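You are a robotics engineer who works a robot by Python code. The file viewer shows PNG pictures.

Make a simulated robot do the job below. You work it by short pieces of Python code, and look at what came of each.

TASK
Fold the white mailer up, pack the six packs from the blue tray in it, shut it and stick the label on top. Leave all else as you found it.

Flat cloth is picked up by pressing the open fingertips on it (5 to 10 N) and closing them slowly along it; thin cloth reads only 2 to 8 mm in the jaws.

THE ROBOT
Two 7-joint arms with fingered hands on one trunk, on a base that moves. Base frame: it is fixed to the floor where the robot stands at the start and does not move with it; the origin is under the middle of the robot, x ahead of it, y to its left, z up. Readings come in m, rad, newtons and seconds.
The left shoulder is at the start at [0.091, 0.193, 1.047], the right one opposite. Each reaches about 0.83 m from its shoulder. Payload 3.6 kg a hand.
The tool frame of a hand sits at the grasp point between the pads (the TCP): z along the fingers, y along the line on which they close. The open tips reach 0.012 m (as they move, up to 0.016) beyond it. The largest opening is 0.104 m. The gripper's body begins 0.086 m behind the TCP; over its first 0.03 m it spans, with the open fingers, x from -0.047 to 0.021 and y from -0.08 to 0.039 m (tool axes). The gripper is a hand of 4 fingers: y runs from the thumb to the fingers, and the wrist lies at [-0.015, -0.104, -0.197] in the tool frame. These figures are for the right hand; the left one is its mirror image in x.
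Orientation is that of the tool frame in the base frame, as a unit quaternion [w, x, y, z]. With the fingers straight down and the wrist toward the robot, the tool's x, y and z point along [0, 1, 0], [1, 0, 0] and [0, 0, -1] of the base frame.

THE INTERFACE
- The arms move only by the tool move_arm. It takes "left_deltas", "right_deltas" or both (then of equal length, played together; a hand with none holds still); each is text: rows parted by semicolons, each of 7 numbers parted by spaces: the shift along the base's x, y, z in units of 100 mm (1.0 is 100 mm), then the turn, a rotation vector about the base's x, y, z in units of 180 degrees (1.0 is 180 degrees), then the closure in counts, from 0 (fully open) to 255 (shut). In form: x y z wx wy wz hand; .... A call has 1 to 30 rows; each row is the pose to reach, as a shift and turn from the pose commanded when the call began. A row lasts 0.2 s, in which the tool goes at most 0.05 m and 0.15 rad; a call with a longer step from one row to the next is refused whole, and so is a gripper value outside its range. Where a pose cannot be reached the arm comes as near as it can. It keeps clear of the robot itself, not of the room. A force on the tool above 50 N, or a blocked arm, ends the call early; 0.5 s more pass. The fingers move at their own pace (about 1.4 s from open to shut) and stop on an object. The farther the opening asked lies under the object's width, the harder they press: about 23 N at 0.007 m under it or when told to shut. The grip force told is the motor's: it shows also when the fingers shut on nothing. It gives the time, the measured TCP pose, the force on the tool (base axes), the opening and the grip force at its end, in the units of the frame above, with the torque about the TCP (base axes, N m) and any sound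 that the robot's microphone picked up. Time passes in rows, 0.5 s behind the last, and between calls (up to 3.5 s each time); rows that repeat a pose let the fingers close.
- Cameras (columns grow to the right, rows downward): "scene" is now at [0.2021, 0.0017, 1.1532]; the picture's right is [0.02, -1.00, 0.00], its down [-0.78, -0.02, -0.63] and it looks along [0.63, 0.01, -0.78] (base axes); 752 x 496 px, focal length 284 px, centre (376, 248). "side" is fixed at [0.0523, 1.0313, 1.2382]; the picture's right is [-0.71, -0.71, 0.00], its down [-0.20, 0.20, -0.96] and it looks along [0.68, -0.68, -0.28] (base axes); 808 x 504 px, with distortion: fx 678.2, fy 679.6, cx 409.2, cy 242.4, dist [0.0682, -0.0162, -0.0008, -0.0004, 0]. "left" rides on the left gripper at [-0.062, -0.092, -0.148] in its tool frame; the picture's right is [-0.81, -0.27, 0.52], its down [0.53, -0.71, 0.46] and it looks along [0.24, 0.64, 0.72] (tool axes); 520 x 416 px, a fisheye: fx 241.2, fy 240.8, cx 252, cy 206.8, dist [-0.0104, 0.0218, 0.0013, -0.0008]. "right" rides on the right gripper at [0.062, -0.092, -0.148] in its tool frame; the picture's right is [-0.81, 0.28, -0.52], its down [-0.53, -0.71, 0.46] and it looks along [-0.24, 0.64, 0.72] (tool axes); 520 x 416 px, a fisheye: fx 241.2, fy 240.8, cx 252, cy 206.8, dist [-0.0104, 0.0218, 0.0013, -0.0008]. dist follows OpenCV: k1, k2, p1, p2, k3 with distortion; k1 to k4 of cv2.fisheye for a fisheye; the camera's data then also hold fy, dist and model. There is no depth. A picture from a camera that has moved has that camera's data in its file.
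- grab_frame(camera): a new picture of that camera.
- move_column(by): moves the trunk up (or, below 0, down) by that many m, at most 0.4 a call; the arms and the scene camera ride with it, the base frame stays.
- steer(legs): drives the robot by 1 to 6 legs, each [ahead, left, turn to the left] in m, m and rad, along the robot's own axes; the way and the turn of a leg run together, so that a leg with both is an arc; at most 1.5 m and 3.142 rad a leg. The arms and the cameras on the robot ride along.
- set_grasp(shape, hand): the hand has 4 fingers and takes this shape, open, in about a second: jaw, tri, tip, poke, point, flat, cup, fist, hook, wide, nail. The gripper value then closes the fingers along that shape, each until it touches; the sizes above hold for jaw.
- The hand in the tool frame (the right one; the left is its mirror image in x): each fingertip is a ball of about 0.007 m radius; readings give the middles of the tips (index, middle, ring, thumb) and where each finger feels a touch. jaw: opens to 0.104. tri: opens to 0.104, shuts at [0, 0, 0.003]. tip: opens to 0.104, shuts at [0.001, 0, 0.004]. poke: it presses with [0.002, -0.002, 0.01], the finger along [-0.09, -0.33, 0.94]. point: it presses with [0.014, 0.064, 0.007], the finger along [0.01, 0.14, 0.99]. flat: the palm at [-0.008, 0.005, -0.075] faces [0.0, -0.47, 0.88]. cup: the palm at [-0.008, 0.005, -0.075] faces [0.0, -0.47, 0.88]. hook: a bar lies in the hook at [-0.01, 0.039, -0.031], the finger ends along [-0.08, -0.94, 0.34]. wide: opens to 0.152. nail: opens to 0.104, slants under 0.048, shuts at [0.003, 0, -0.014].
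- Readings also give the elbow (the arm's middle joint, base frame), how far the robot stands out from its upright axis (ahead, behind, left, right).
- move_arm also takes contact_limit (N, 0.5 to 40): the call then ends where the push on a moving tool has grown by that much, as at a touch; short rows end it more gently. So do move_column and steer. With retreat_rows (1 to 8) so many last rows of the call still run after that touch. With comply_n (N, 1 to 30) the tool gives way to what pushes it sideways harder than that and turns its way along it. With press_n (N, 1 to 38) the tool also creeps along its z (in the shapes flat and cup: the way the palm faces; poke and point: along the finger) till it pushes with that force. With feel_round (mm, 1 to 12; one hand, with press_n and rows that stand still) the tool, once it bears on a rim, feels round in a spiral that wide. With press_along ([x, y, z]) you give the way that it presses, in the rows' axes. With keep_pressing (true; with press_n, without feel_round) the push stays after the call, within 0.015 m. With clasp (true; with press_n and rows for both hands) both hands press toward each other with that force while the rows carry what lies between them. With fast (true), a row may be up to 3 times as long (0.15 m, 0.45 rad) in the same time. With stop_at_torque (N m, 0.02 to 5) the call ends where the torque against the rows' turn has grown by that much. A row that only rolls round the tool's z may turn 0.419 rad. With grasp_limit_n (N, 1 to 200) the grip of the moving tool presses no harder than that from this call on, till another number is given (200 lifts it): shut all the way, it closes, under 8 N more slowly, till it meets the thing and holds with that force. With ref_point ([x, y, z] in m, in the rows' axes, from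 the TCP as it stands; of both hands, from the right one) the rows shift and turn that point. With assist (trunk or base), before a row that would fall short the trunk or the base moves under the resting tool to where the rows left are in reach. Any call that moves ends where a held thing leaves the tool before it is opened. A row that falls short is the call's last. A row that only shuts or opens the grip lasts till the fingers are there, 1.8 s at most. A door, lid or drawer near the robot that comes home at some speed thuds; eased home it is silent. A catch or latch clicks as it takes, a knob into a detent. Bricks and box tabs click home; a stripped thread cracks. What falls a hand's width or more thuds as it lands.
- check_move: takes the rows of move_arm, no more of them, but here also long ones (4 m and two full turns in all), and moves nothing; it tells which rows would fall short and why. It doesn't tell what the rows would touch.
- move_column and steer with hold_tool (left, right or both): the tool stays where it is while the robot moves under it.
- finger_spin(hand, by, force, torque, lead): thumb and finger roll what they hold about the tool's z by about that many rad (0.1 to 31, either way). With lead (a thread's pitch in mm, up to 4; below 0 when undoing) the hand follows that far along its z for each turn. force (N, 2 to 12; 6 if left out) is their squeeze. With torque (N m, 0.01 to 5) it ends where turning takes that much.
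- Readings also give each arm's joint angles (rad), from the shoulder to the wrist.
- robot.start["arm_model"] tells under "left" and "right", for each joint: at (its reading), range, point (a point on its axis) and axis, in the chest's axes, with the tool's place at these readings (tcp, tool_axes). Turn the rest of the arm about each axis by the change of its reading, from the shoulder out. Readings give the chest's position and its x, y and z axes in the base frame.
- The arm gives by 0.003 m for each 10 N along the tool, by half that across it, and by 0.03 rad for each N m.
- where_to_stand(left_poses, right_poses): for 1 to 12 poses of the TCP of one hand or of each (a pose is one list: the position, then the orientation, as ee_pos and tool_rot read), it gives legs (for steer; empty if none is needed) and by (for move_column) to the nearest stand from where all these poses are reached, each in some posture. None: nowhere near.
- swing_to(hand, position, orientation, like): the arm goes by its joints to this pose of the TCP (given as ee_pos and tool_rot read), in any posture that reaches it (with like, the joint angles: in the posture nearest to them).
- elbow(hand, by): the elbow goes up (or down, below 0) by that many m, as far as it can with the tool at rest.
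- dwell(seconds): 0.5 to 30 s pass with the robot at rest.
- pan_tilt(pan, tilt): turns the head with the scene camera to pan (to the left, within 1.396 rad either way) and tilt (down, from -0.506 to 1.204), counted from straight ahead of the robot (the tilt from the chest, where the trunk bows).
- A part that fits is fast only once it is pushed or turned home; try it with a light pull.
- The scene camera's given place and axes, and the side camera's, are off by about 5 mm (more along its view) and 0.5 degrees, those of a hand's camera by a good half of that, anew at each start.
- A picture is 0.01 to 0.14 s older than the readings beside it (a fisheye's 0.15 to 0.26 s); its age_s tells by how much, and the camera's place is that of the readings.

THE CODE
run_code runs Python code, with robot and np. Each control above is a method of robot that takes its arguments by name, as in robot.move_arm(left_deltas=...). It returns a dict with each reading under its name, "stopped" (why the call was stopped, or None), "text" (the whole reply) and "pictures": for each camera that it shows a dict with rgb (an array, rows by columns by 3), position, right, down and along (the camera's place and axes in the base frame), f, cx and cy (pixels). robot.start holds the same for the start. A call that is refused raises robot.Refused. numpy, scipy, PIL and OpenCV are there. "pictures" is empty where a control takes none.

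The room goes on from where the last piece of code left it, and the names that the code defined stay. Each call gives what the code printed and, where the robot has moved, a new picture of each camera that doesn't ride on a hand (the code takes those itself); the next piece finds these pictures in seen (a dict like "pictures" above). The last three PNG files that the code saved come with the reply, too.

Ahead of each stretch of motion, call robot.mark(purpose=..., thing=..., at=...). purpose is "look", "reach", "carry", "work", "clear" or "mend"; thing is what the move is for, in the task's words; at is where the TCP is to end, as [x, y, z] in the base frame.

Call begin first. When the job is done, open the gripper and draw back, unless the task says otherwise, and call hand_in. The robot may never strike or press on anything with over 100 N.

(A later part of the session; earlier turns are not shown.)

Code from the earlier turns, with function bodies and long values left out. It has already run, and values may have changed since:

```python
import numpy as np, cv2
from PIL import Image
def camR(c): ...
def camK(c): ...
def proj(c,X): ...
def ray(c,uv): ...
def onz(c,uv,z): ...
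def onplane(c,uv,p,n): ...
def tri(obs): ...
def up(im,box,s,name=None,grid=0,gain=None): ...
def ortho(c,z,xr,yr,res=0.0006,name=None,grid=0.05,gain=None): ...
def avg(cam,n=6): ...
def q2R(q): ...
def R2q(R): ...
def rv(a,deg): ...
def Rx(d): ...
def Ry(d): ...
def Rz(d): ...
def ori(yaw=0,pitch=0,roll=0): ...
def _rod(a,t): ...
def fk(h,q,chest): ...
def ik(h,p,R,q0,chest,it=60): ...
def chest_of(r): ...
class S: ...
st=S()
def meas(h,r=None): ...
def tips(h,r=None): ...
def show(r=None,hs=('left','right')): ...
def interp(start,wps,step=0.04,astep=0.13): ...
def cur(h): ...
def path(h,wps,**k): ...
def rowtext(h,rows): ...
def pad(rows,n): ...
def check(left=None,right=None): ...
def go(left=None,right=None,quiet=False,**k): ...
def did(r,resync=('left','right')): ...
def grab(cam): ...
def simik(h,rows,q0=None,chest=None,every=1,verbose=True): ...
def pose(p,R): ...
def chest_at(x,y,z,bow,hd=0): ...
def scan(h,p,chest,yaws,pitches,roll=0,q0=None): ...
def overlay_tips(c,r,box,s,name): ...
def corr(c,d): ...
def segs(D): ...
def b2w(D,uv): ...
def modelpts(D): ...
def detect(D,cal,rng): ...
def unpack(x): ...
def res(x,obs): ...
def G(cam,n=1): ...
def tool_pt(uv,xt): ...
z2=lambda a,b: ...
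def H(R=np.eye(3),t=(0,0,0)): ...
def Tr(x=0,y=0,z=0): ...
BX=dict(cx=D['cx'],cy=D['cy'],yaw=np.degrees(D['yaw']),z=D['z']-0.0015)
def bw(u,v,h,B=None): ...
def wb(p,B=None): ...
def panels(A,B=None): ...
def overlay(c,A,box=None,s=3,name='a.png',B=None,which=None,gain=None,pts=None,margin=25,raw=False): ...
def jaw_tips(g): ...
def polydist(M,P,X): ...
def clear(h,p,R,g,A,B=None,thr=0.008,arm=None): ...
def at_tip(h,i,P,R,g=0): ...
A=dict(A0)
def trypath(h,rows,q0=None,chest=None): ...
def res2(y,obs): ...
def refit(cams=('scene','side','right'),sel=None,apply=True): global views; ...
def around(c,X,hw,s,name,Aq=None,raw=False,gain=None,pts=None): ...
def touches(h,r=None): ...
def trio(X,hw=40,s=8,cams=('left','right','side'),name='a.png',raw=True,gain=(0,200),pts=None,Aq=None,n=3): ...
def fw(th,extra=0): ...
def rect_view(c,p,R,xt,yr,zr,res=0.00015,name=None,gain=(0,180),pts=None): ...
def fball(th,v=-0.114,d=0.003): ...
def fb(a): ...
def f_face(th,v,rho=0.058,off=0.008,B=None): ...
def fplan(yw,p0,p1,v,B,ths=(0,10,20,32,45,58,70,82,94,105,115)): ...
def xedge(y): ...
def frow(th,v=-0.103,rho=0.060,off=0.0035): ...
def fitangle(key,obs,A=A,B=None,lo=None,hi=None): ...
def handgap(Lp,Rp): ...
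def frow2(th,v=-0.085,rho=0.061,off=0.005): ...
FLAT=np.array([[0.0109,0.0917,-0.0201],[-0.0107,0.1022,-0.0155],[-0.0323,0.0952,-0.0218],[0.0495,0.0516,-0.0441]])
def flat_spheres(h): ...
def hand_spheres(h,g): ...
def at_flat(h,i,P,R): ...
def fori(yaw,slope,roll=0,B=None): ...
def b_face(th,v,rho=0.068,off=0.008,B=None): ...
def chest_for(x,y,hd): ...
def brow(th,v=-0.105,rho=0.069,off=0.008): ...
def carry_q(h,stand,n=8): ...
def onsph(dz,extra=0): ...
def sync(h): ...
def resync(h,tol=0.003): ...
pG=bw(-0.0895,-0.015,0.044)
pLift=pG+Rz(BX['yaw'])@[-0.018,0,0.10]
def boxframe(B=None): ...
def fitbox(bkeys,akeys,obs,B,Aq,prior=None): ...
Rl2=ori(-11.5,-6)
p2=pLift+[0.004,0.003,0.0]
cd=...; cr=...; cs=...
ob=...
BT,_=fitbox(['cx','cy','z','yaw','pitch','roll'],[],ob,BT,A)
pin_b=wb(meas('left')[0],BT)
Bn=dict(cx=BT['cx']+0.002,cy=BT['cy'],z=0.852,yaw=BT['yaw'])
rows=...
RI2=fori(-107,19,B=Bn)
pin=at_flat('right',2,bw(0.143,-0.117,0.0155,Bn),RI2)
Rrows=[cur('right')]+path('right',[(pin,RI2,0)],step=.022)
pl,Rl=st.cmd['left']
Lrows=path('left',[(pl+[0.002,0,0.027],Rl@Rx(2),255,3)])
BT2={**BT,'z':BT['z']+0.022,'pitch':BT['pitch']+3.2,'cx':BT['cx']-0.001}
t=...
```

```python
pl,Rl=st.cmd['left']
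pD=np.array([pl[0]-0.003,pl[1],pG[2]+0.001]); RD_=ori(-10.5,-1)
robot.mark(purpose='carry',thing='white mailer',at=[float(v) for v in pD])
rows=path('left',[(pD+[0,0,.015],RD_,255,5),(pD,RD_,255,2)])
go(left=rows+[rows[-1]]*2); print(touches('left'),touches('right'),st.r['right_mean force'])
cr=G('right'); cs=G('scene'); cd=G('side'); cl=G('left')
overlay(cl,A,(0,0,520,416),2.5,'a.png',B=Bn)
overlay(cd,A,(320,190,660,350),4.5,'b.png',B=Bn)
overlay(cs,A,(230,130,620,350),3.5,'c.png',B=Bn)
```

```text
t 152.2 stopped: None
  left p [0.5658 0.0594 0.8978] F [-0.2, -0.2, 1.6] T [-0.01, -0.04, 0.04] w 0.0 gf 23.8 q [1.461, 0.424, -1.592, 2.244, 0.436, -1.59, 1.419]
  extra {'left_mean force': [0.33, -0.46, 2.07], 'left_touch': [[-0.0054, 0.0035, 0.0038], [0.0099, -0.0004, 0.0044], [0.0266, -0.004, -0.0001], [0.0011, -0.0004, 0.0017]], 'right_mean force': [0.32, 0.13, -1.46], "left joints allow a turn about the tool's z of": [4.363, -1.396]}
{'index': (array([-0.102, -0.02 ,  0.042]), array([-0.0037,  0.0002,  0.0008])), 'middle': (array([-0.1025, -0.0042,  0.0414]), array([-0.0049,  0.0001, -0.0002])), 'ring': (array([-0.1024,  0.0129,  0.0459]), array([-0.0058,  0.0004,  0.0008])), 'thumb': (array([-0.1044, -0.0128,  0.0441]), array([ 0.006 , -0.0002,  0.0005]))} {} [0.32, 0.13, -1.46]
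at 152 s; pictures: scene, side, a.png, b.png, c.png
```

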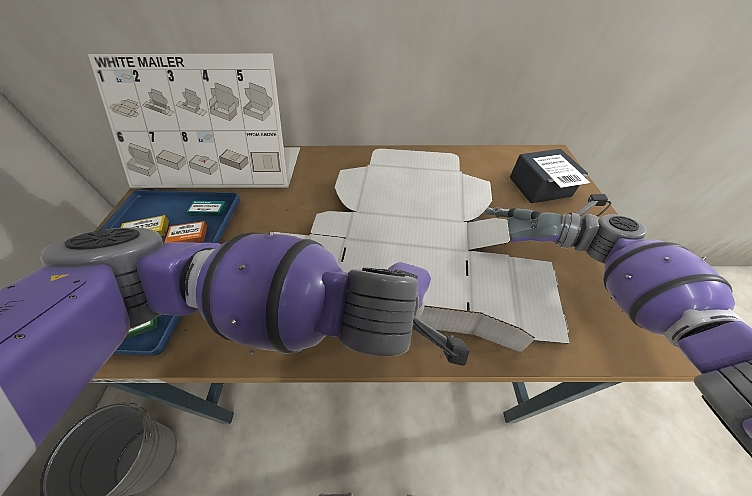

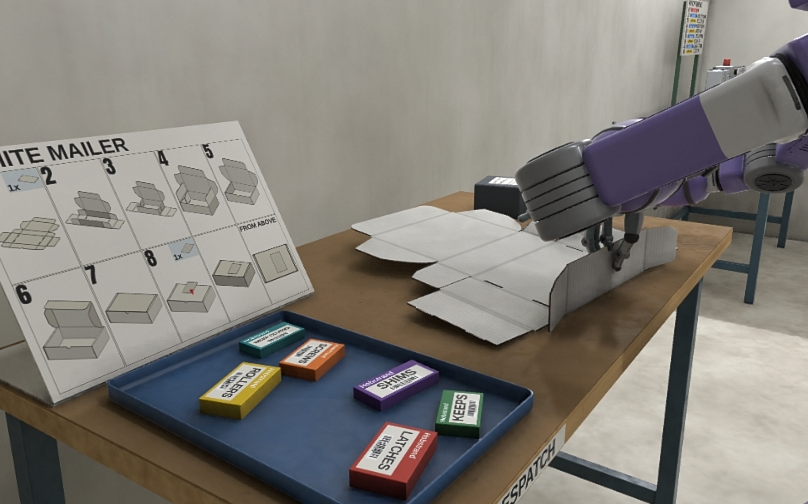

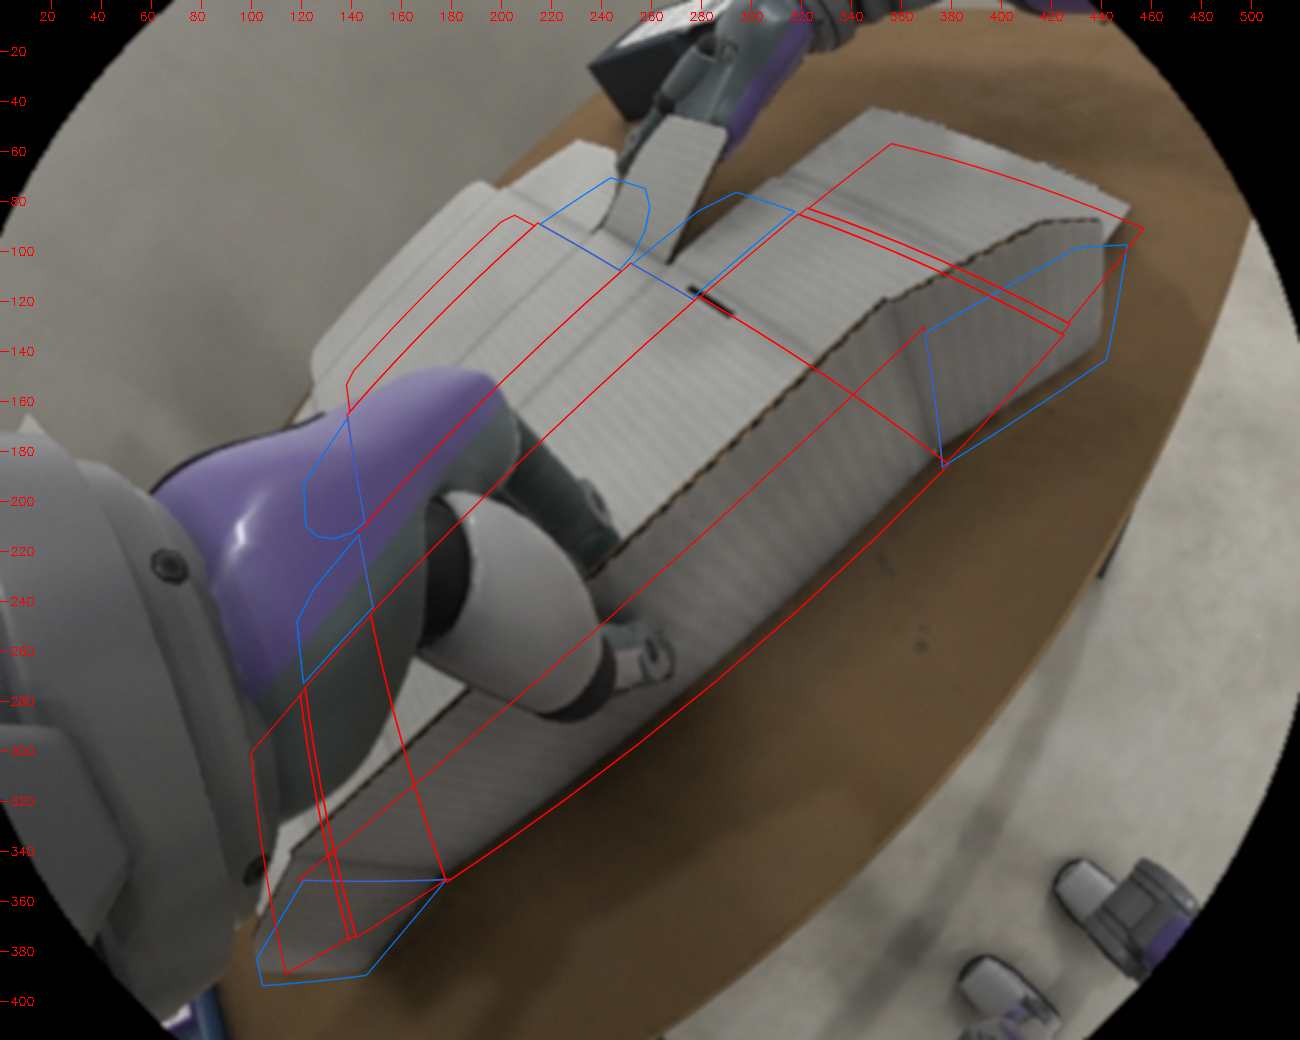

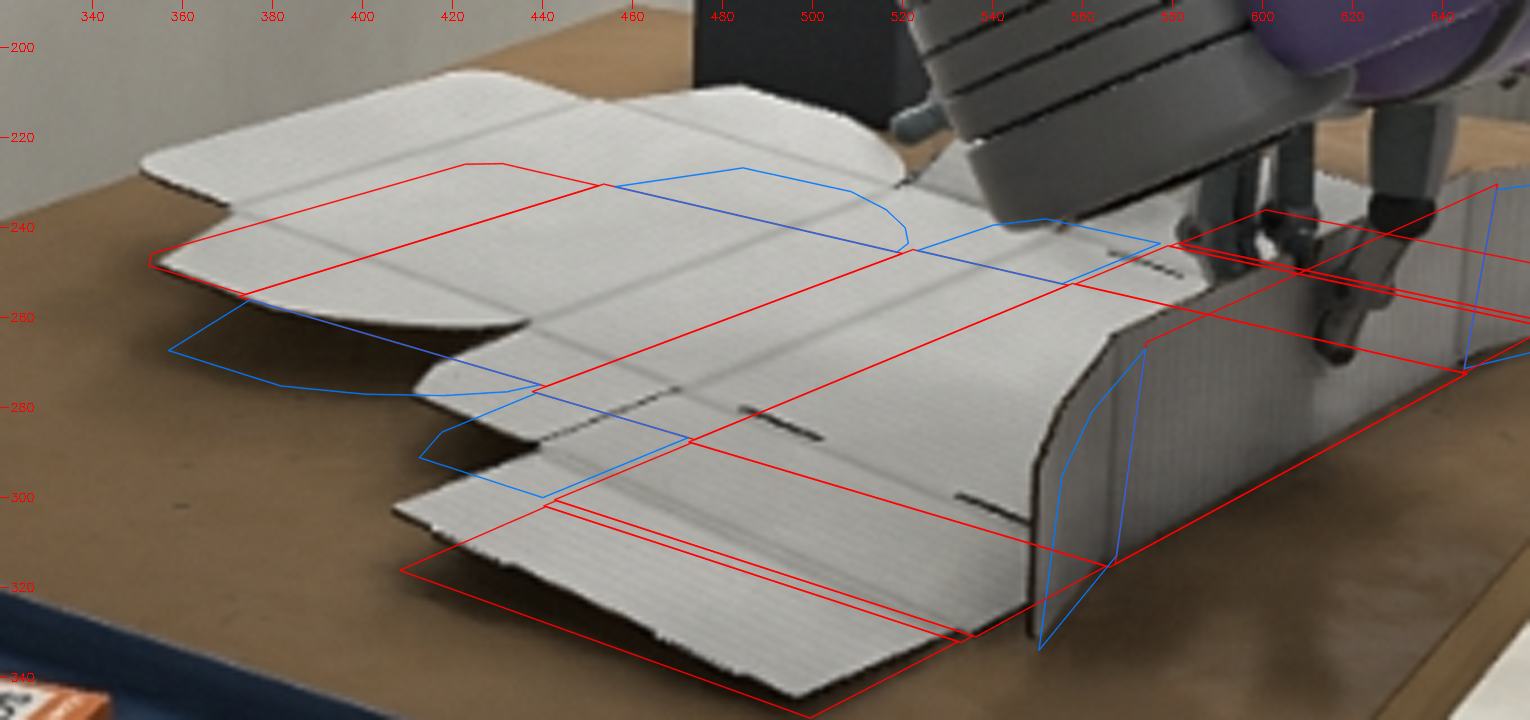

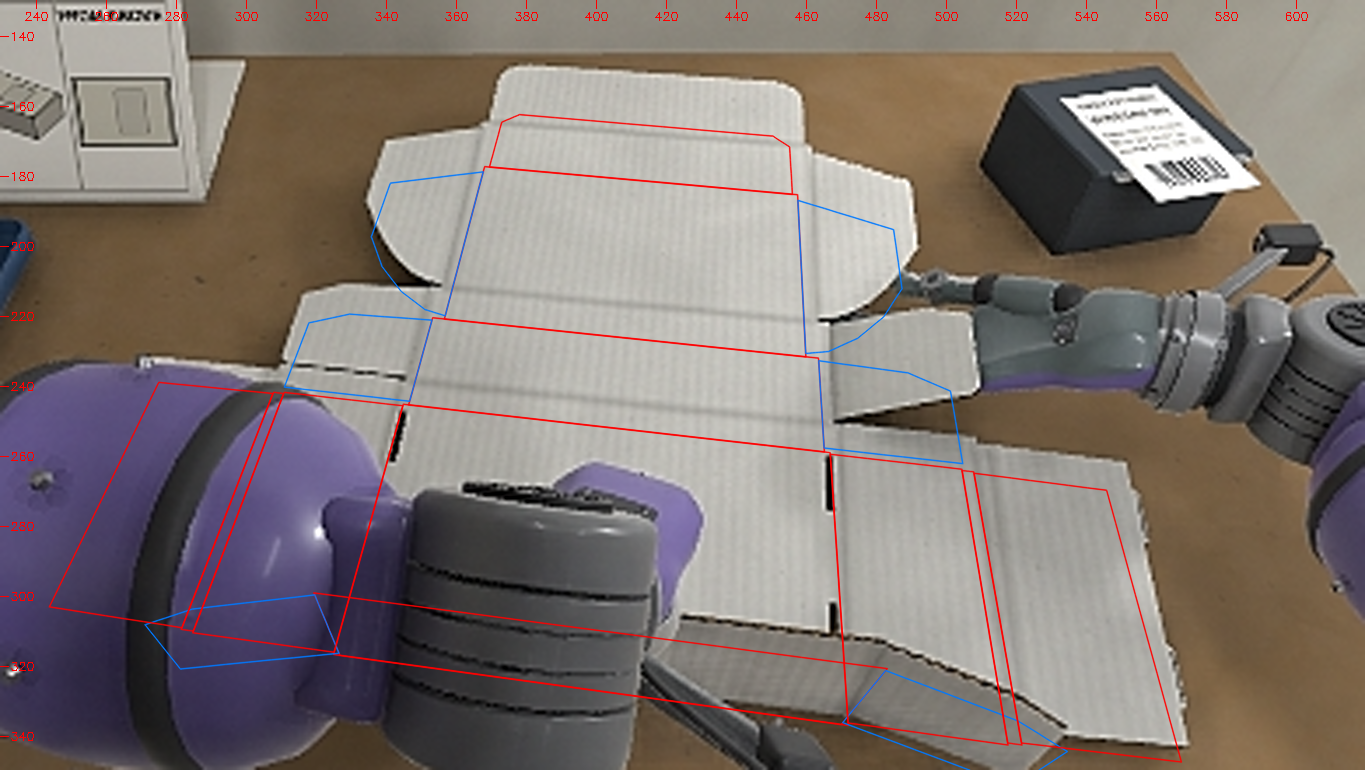

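```python
BX.update(cx=0.653,cy=0.078,yaw=3.0,z=0.852)
RH=ori(0,-6,5); pH=bw(-0.073,-0.015,0.020)
robot.mark(purpose='work',thing='white mailer',at=[float(v) for v in pH-[0,0,.005]])
pl,Rl=st.cmd['left']
rows=path('left',[(pl+[0.002,0,0],Rl,190,2),(pl+[0.009,0,-0.006],ori(-5,-3,2),100,2),(pH,RH,60,3)])
go(left=rows,quiet=True)
go(left=[cur('left')]*9,press_n=26,keep_pressing=True); print(touches('left'),wb(tips('left')),touches('right'),st.r['right_mean force'])
refit(('scene','side'),sel=lambda p:-0.07<p[0]<0.088)
A.update(b=12,ebr=25,f=86)
overlay(G('left'),A,(60,0,480,300),3,'a.png')
overlay(G('scene'),A,(230,120,620,350),3.5,'c.png',pts=tips('right')); print(wb(tips('right')))
```

```text
t 157.4 stopped: None
  left p [0.5846 0.0586 0.8668] F [2.4, 1.4, 27.2] T [-0.06, -1.35, 0.07] w 0.0779 gf 0.0 q [1.415, 0.302, -1.599, 2.059, 0.407, -1.709, 1.492]
  extra {'left_mean force': [0.99, 1.32, 20.89], 'left_still pressing with': 26, 'left_touch': [[-0.0087, 0.0504, 0.0106], [0.0073, 0.0462, 0.0116], None, None], 'right_mean force': [0.34, -1.31, -3.08], 'right_touch': [None, None, [-0.0347, 0.0962, -0.0158], None], "left joints allow a turn about the tool's z of": [4.189, -1.571]}
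{'index': (array([-0.0199, -0.0258,  0.0012]), array([ 0.0019, -0.0027, -0.0064])), 'middle': (array([-0.0234, -0.0096,  0.0017]), array([ 0.0008, -0.0032, -0.0082]))} [[-0.0217 -0.023   0.0076]
 [-0.024  -0.0063  0.0099]
 [-0.021   0.009   0.0141]
 [-0.1169 -0.0129  0.0138]] {'ring': (array([ 0.1335, -0.1134,  0.0206]), array([-0.0004,  0.0053,  0.0006]))} [0.34, -1.31, -3.08]
['scene'] 13 [0.6518 0.0791] 3.54 med 0.27
['side'] 22 [0.6477 0.0859] 2.46 med 0.46
['scene', 'side'] 72 [0.6673 0.0925] 7.88 med 0.15
[[ 0.1469 -0.163   0.0169]
 [ 0.1305 -0.145   0.0108]
 [ 0.1069 -0.1421  0.0199]
 [ 0.1596 -0.2084  0.0398]]
at 158 s; pictures: scene, side, a.png, c.png
```

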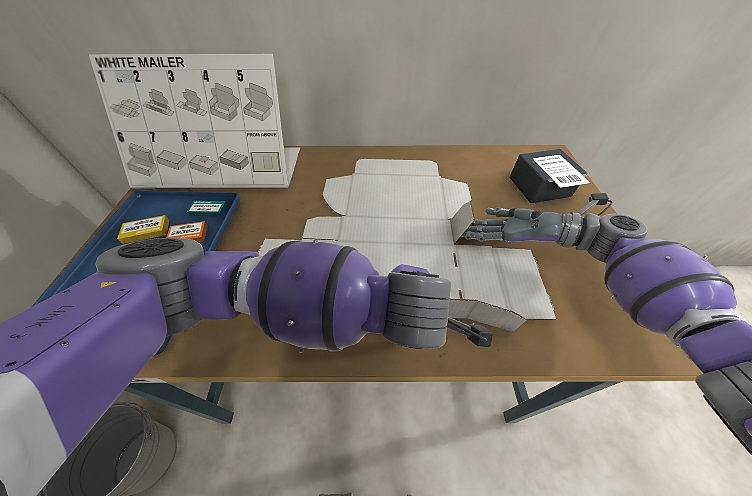

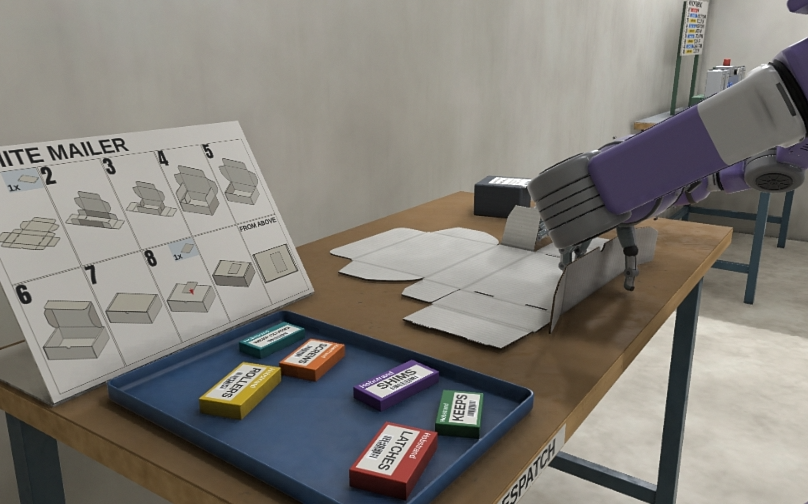

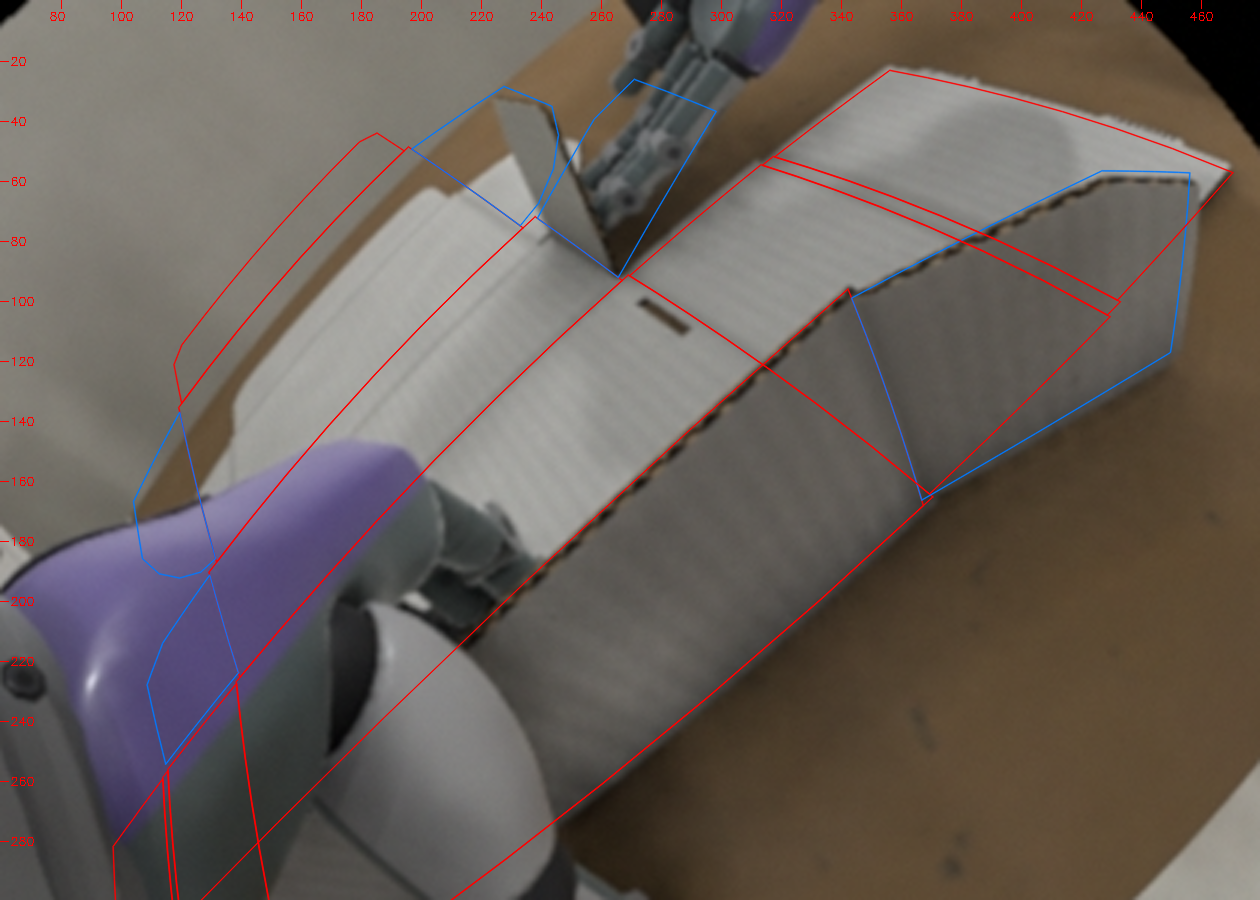

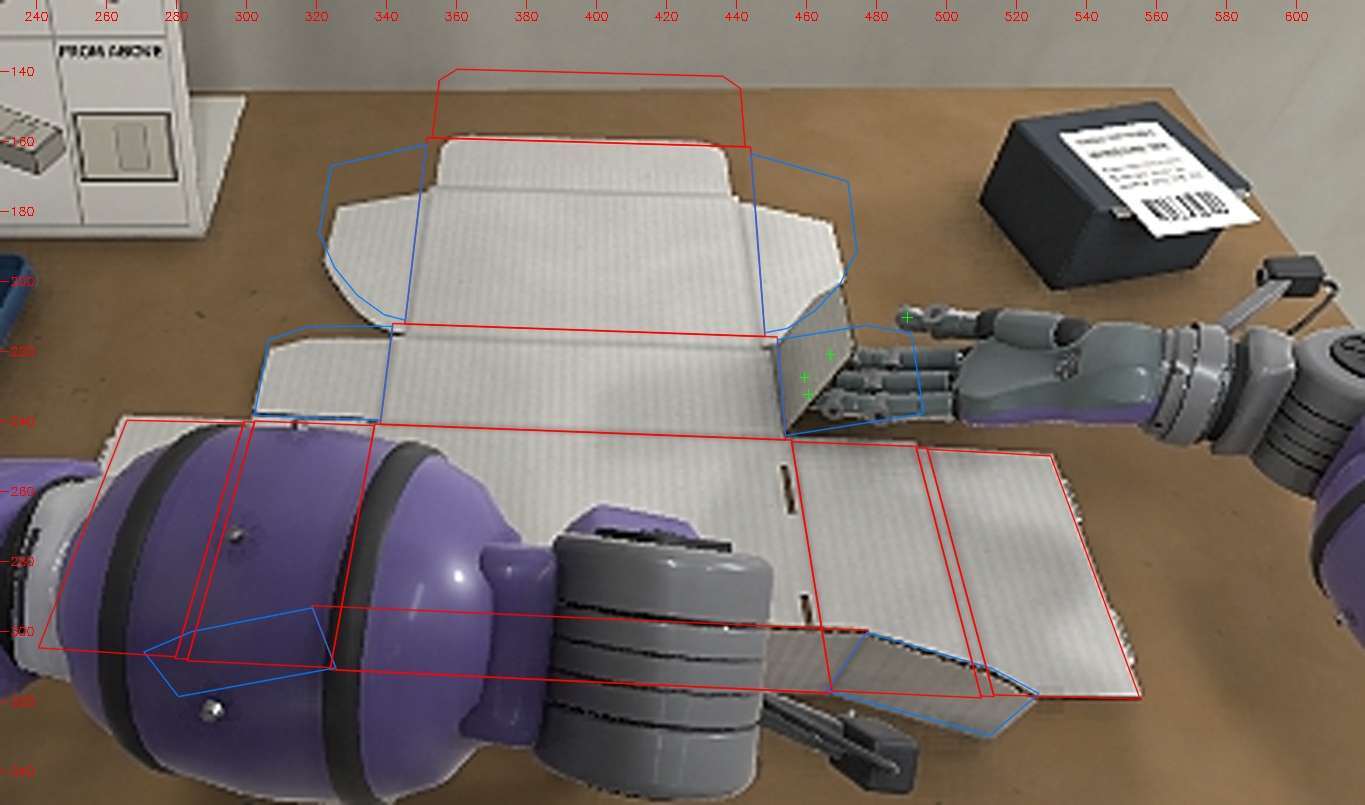

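```python
cs=G('scene'); cd=G('side'); cl=G('left'); cr=G('right')
z=lambda a,b,x0,y0,s:(x0+a/s-.5,y0+b/s-.5)
ob=[(cs,'ir',2,z(1052,455,230,120,3.5)),(cs,'ir',3,z(1139,695,230,120,3.5)),(cd,'il',2,(404,319)),(cd,'il',3,(501,349)),
    (cs,'dr',5,z(833,222,230,120,3.5)),(cs,'dl',5,z(337,207,230,120,3.5)),(cs,'ebl',3,z(268,347,230,120,3.5)),(cd,'dl',5,(338,271)),
    (cl,'ebr',2,z(497,95,60,0,3)),(cl,'ebr',3,z(543,105,60,0,3)),(cl,'ebr',4,z(600,235,60,0,3))][:8]
BX,A=fitbox(['cx','cy','yaw'],['b'],ob,BX,{**A,'b':4})
for e in (55,65,75): print(e,proj(cd,panels({**A,'ebr':e})['ebr'][2]).round(0).tolist())
print(wb(tips('right')),wb(tips('left')))
for i in range(4):
    r=robot.dwell(seconds=4); st.r=r; print(r['time'],r['right_mean force'],touches('right'))
A['ebr']=65
overlay(G('side'),A,(400,190,600,300),7,'b.png',which=['b','ebr','lid','dr'])
overlay(G('right'),A,(150,100,400,300),5,'a.png')
```

```text
{'cx': 0.6684, 'cy': 0.0914, 'yaw': 8.0859} {'b': 0.8} [-0.4 -0.6  0.6  0.  -1.8  1.8  0.1  1.8 -0.3 -0.1  0.7  0.1  1.5  0.9  0.4 -0.3]
55 [[533.0, 251.0], [500.0, 244.0], [511.0, 218.0], [520.0, 208.0], [547.0, 212.0]]
65 [[533.0, 251.0], [500.0, 244.0], [509.0, 217.0], [517.0, 205.0], [544.0, 210.0]]
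75 [[533.0, 251.0], [500.0, 244.0], [506.0, 216.0], [514.0, 204.0], [541.0, 209.0]]
[[ 0.1453 -0.1624  0.0169]
 [ 0.129  -0.1442  0.0108]
 [ 0.1054 -0.1412  0.0199]
 [ 0.1579 -0.2077  0.0398]] [[-0.0408 -0.0321  0.0076]
 [-0.0417 -0.0153  0.0099]
 [-0.0373 -0.0003  0.0141]
 [-0.1348 -0.0136  0.0138]]
161.6 [0.39, -2.15, 0.15] {'ring': (array([ 0.1058, -0.1375,  0.0176]), array([-0.0007,  0.0052,  0.0028]))}
165.6 [0.59, -1.96, -0.49] {'ring': (array([ 0.1059, -0.1383,  0.0172]), array([-0.0003,  0.0044,  0.0025]))}
169.6 [0.59, -1.73, -0.9] {'ring': (array([ 0.1056, -0.1368,  0.0174]), array([-0.0001,  0.0055,  0.0018]))}
173.6 [0.27, -1.9, -0.67] {'ring': (array([ 0.1045, -0.1379,  0.0163]), array([0.0002, 0.0054, 0.0017]))}
at 174 s; pictures: scene, side, b.png, a.png
```

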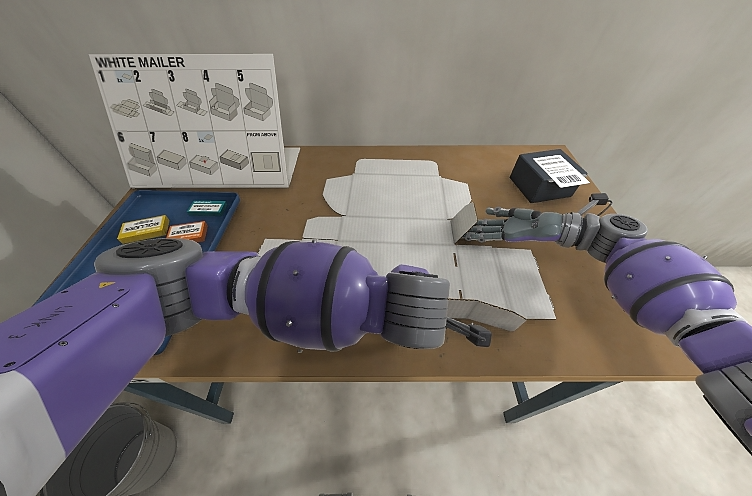

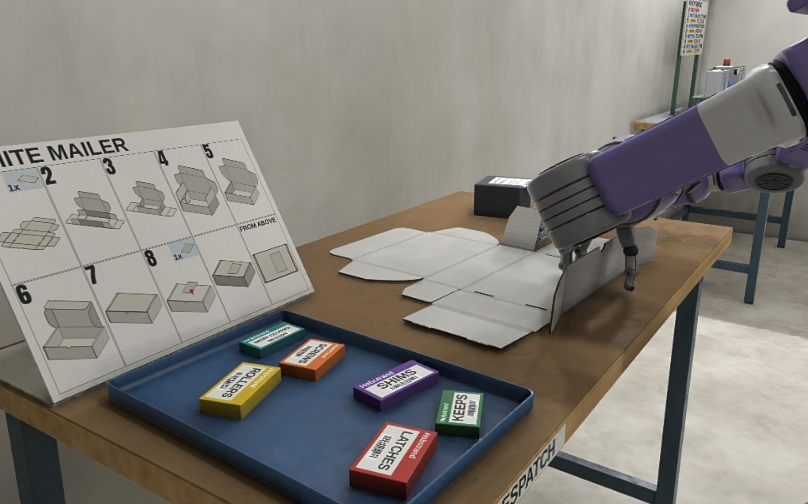

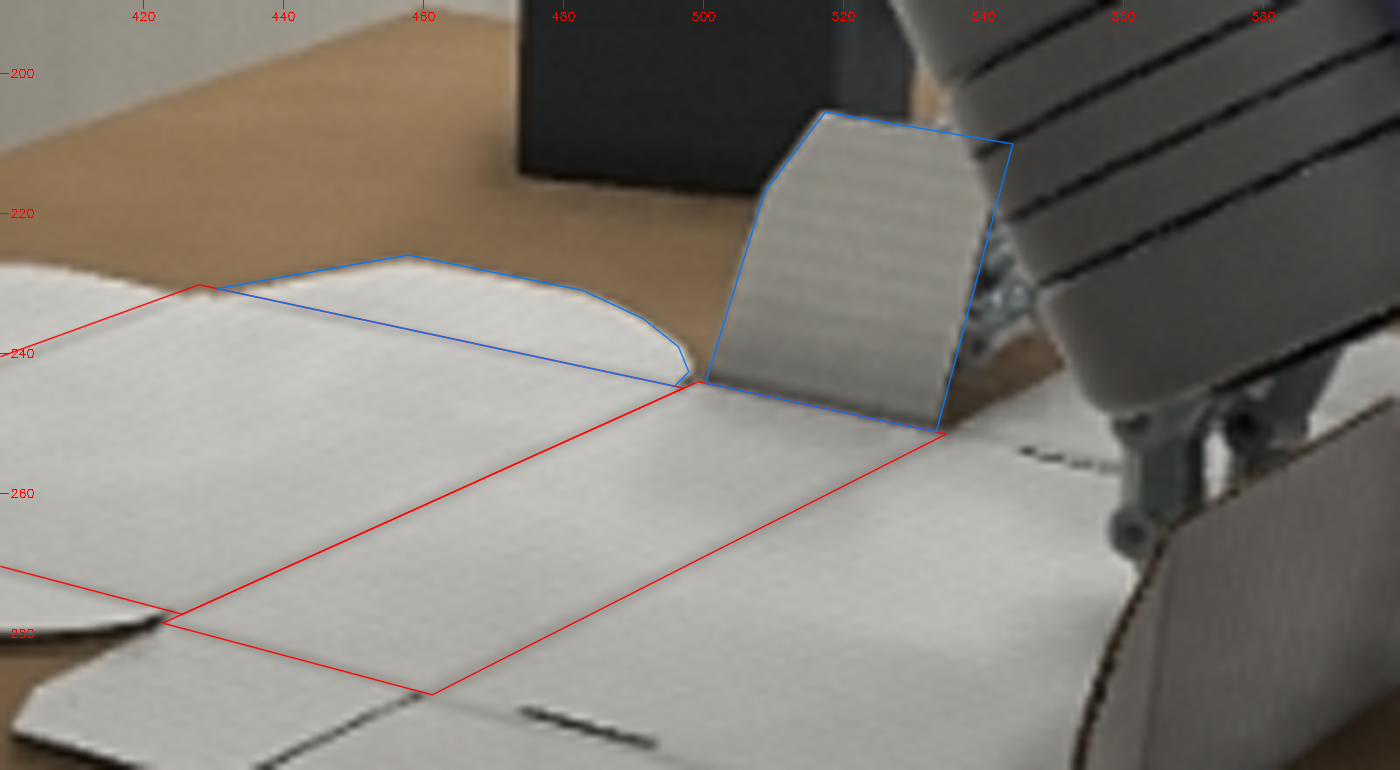

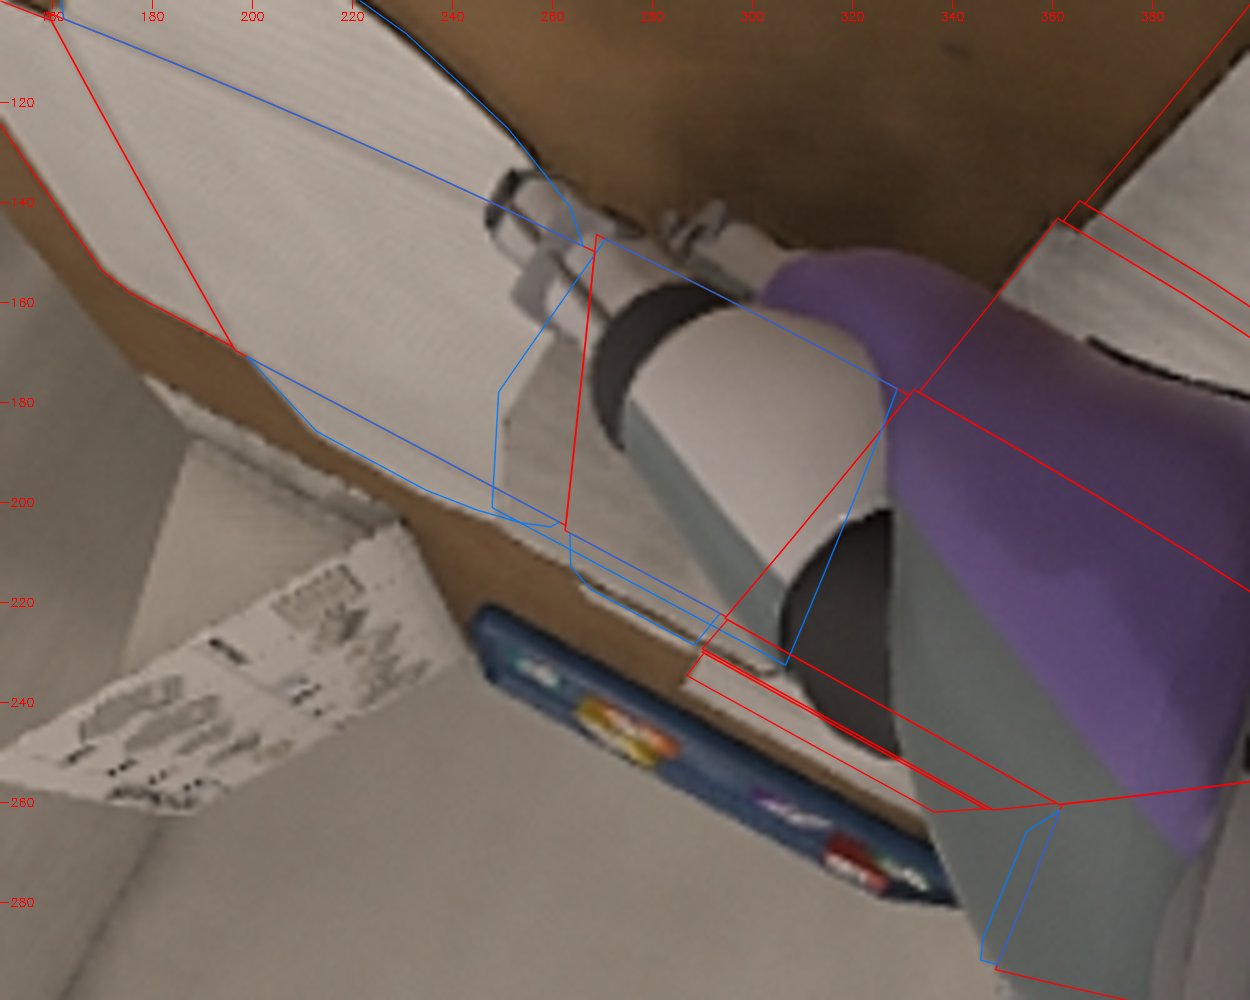

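```python
s=open('lib.py').read(); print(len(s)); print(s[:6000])
cs=G('scene',3); cd=G('side',3); cr=G('right',2); cl=G('left',2)
overlay(cs,A,s=3,name='a.png'); overlay(cd,A,s=3,name='b.png')
Image.fromarray(np.hstack([cl['rgb'],cr['rgb']]).astype(np.uint8)).resize((1560,624)).save('c.png')
```

```text
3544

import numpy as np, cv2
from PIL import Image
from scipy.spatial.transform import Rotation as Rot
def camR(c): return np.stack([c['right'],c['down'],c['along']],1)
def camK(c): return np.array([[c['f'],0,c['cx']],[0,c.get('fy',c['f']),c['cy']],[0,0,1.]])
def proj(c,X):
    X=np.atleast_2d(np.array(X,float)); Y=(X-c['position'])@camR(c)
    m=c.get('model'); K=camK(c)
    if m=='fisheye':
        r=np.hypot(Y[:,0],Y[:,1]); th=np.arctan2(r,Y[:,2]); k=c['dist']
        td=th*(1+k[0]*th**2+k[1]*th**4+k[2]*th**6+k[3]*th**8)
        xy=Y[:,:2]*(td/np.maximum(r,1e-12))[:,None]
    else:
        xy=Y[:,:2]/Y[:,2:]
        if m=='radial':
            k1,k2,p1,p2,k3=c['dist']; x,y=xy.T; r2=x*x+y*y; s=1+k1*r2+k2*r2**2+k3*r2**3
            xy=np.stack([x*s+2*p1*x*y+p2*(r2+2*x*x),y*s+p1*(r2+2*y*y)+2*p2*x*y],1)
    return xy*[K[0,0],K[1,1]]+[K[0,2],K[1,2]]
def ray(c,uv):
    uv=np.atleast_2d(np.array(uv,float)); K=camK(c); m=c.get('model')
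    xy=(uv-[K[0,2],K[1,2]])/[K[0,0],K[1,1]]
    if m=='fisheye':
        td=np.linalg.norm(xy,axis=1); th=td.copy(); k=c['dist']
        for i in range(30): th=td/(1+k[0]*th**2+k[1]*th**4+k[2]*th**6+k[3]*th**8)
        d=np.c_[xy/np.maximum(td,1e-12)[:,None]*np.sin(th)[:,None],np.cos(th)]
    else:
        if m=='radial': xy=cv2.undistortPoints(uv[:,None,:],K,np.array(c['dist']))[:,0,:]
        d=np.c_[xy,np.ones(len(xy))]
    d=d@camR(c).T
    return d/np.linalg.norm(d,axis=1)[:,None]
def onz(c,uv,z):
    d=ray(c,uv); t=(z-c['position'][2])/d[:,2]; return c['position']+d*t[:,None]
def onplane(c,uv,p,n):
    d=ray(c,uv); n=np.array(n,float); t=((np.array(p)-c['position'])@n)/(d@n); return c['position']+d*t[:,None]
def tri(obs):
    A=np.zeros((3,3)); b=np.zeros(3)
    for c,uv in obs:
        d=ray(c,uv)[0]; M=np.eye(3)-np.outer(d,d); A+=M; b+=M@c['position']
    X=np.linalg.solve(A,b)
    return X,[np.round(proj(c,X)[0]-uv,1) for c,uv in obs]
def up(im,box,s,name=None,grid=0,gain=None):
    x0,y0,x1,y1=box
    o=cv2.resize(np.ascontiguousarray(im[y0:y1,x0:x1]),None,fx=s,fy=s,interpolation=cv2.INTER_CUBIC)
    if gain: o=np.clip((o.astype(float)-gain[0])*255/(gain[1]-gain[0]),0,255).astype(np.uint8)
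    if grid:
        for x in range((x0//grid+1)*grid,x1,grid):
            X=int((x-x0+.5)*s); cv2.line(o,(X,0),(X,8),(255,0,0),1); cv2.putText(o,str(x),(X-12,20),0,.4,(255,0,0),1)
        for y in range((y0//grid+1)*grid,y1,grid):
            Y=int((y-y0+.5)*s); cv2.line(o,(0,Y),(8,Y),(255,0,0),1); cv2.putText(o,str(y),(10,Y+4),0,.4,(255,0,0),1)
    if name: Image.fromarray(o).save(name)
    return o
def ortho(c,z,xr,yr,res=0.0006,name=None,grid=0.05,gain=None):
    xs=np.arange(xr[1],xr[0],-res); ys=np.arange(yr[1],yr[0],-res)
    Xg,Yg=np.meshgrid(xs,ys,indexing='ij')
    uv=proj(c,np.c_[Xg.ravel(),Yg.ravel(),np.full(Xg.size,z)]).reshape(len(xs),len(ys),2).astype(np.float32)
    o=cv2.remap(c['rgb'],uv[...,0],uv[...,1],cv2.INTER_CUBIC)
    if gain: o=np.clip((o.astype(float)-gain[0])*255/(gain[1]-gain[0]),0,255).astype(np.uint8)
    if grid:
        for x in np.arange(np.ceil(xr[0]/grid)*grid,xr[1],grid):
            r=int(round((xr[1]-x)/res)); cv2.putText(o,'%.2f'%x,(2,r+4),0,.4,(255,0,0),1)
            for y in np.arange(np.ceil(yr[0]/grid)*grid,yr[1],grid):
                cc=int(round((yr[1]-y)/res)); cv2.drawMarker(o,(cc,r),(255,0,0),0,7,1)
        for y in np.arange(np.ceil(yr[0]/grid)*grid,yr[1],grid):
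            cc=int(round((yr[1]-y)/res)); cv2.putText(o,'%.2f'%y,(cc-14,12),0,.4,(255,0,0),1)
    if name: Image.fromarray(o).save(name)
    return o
at 174 s; pictures: a.png, b.png, c.png
```

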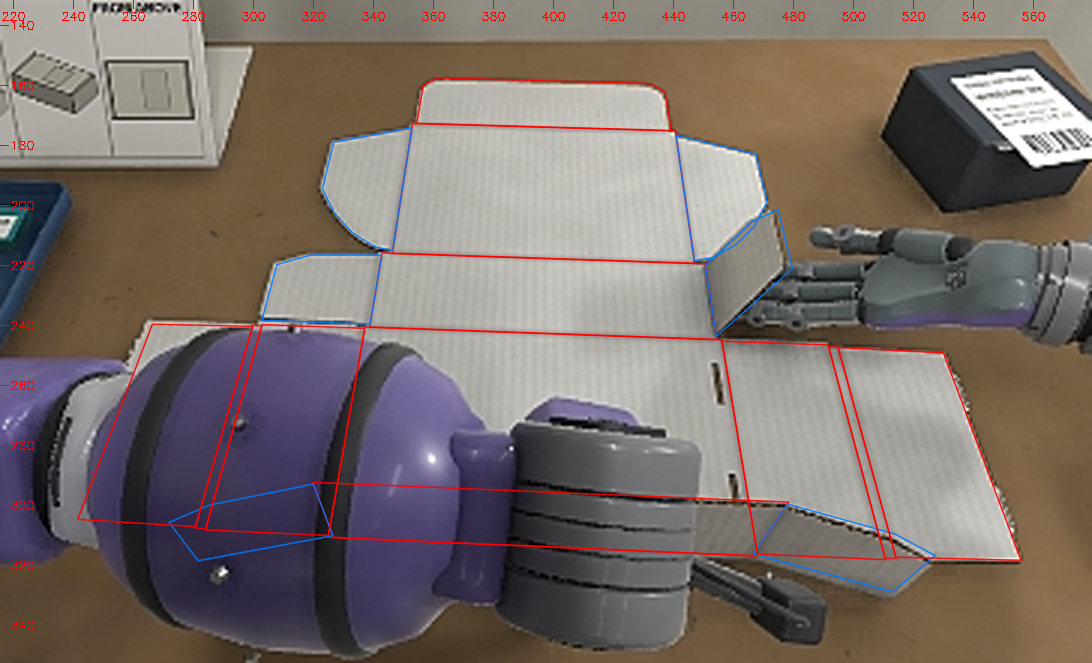

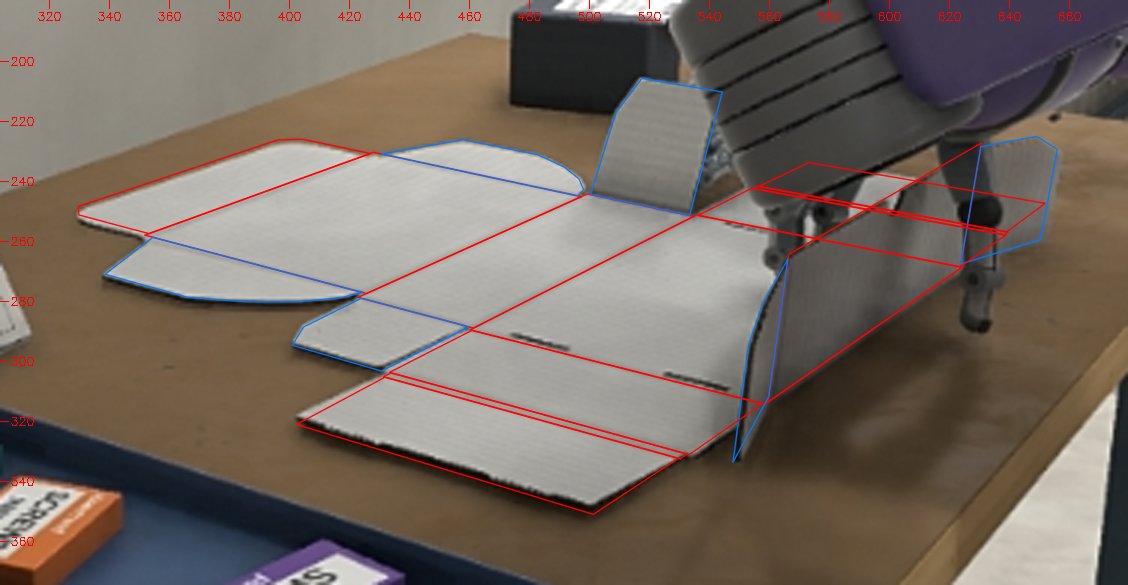

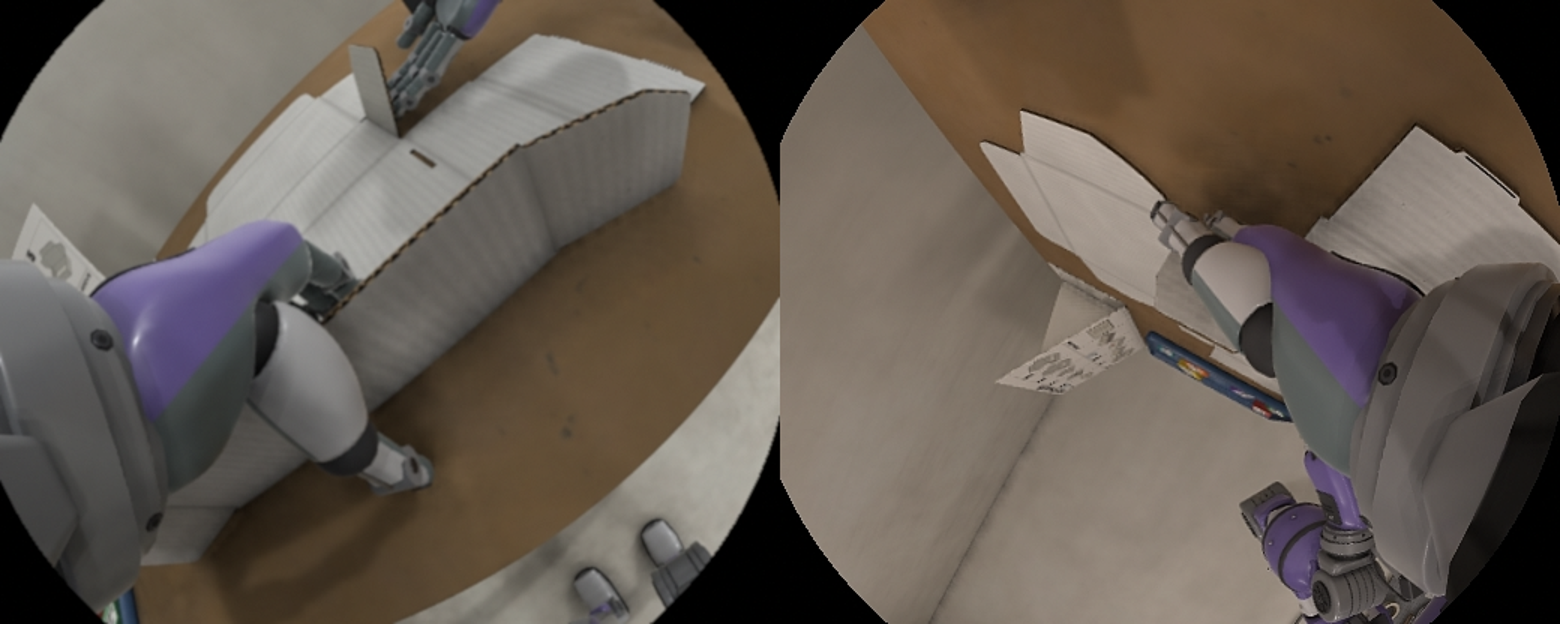

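```python
s=open('lib2.py').read()
p,R=st.cmd['right']; print('cmd-meas',(p-meas('right')[0]).round(4))
d=bw(0.0,-0.09,0.012)-bw(0,0,0)
rows=path('right',[(p+d,R,0)],step=0.03)
print(trypath('right',rows)[0])
robot.mark(purpose='reach',thing='back wall of the mailer, by its right ear',at=list(map(float,p+d)))
go(right=rows); resync('right')
cs=G('scene',2); cd=G('side',2)
around(cd,bw(0.125,-0.16,0.03),60,8,'a.png',raw=True); around(cs,bw(0.125,-0.16,0.03),50,9,'b.png',raw=True)
print(np.array([wb(t) for t in tips('right')]).round(3))
```

```text
cmd-meas [ 0.0005  0.0007 -0.0034]
err 0.000 0.0 margin [1.85 1.12 2.02 0.62 2.12 0.57 1.18] elb [ 0.49 -0.31  1.06]
t 175.6 stopped: None
  right p [ 0.8303 -0.1549  0.9746] F [-0.4, 1.2, -0.1] T [-0.01, -0.02, 0.0] w 0.0959 gf 0.2 q [1.115, 0.731, -0.539, 0.667, -0.749, 1.429, -1.812]
  extra {'left_still pressing with': 26, 'left_touch': [[-0.009, 0.051, 0.0111], None, None, None], "right joints allow a turn about the tool's z of": [0.175, -1.222]}
   right tracking [-0.      0.0023  0.0017] 0.32
[[ 0.146 -0.249  0.027]
 [ 0.13  -0.231  0.021]
 [ 0.106 -0.229  0.025]
 [ 0.159 -0.294  0.05 ]]
at 176 s; pictures: scene, side, a.png, b.png
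```

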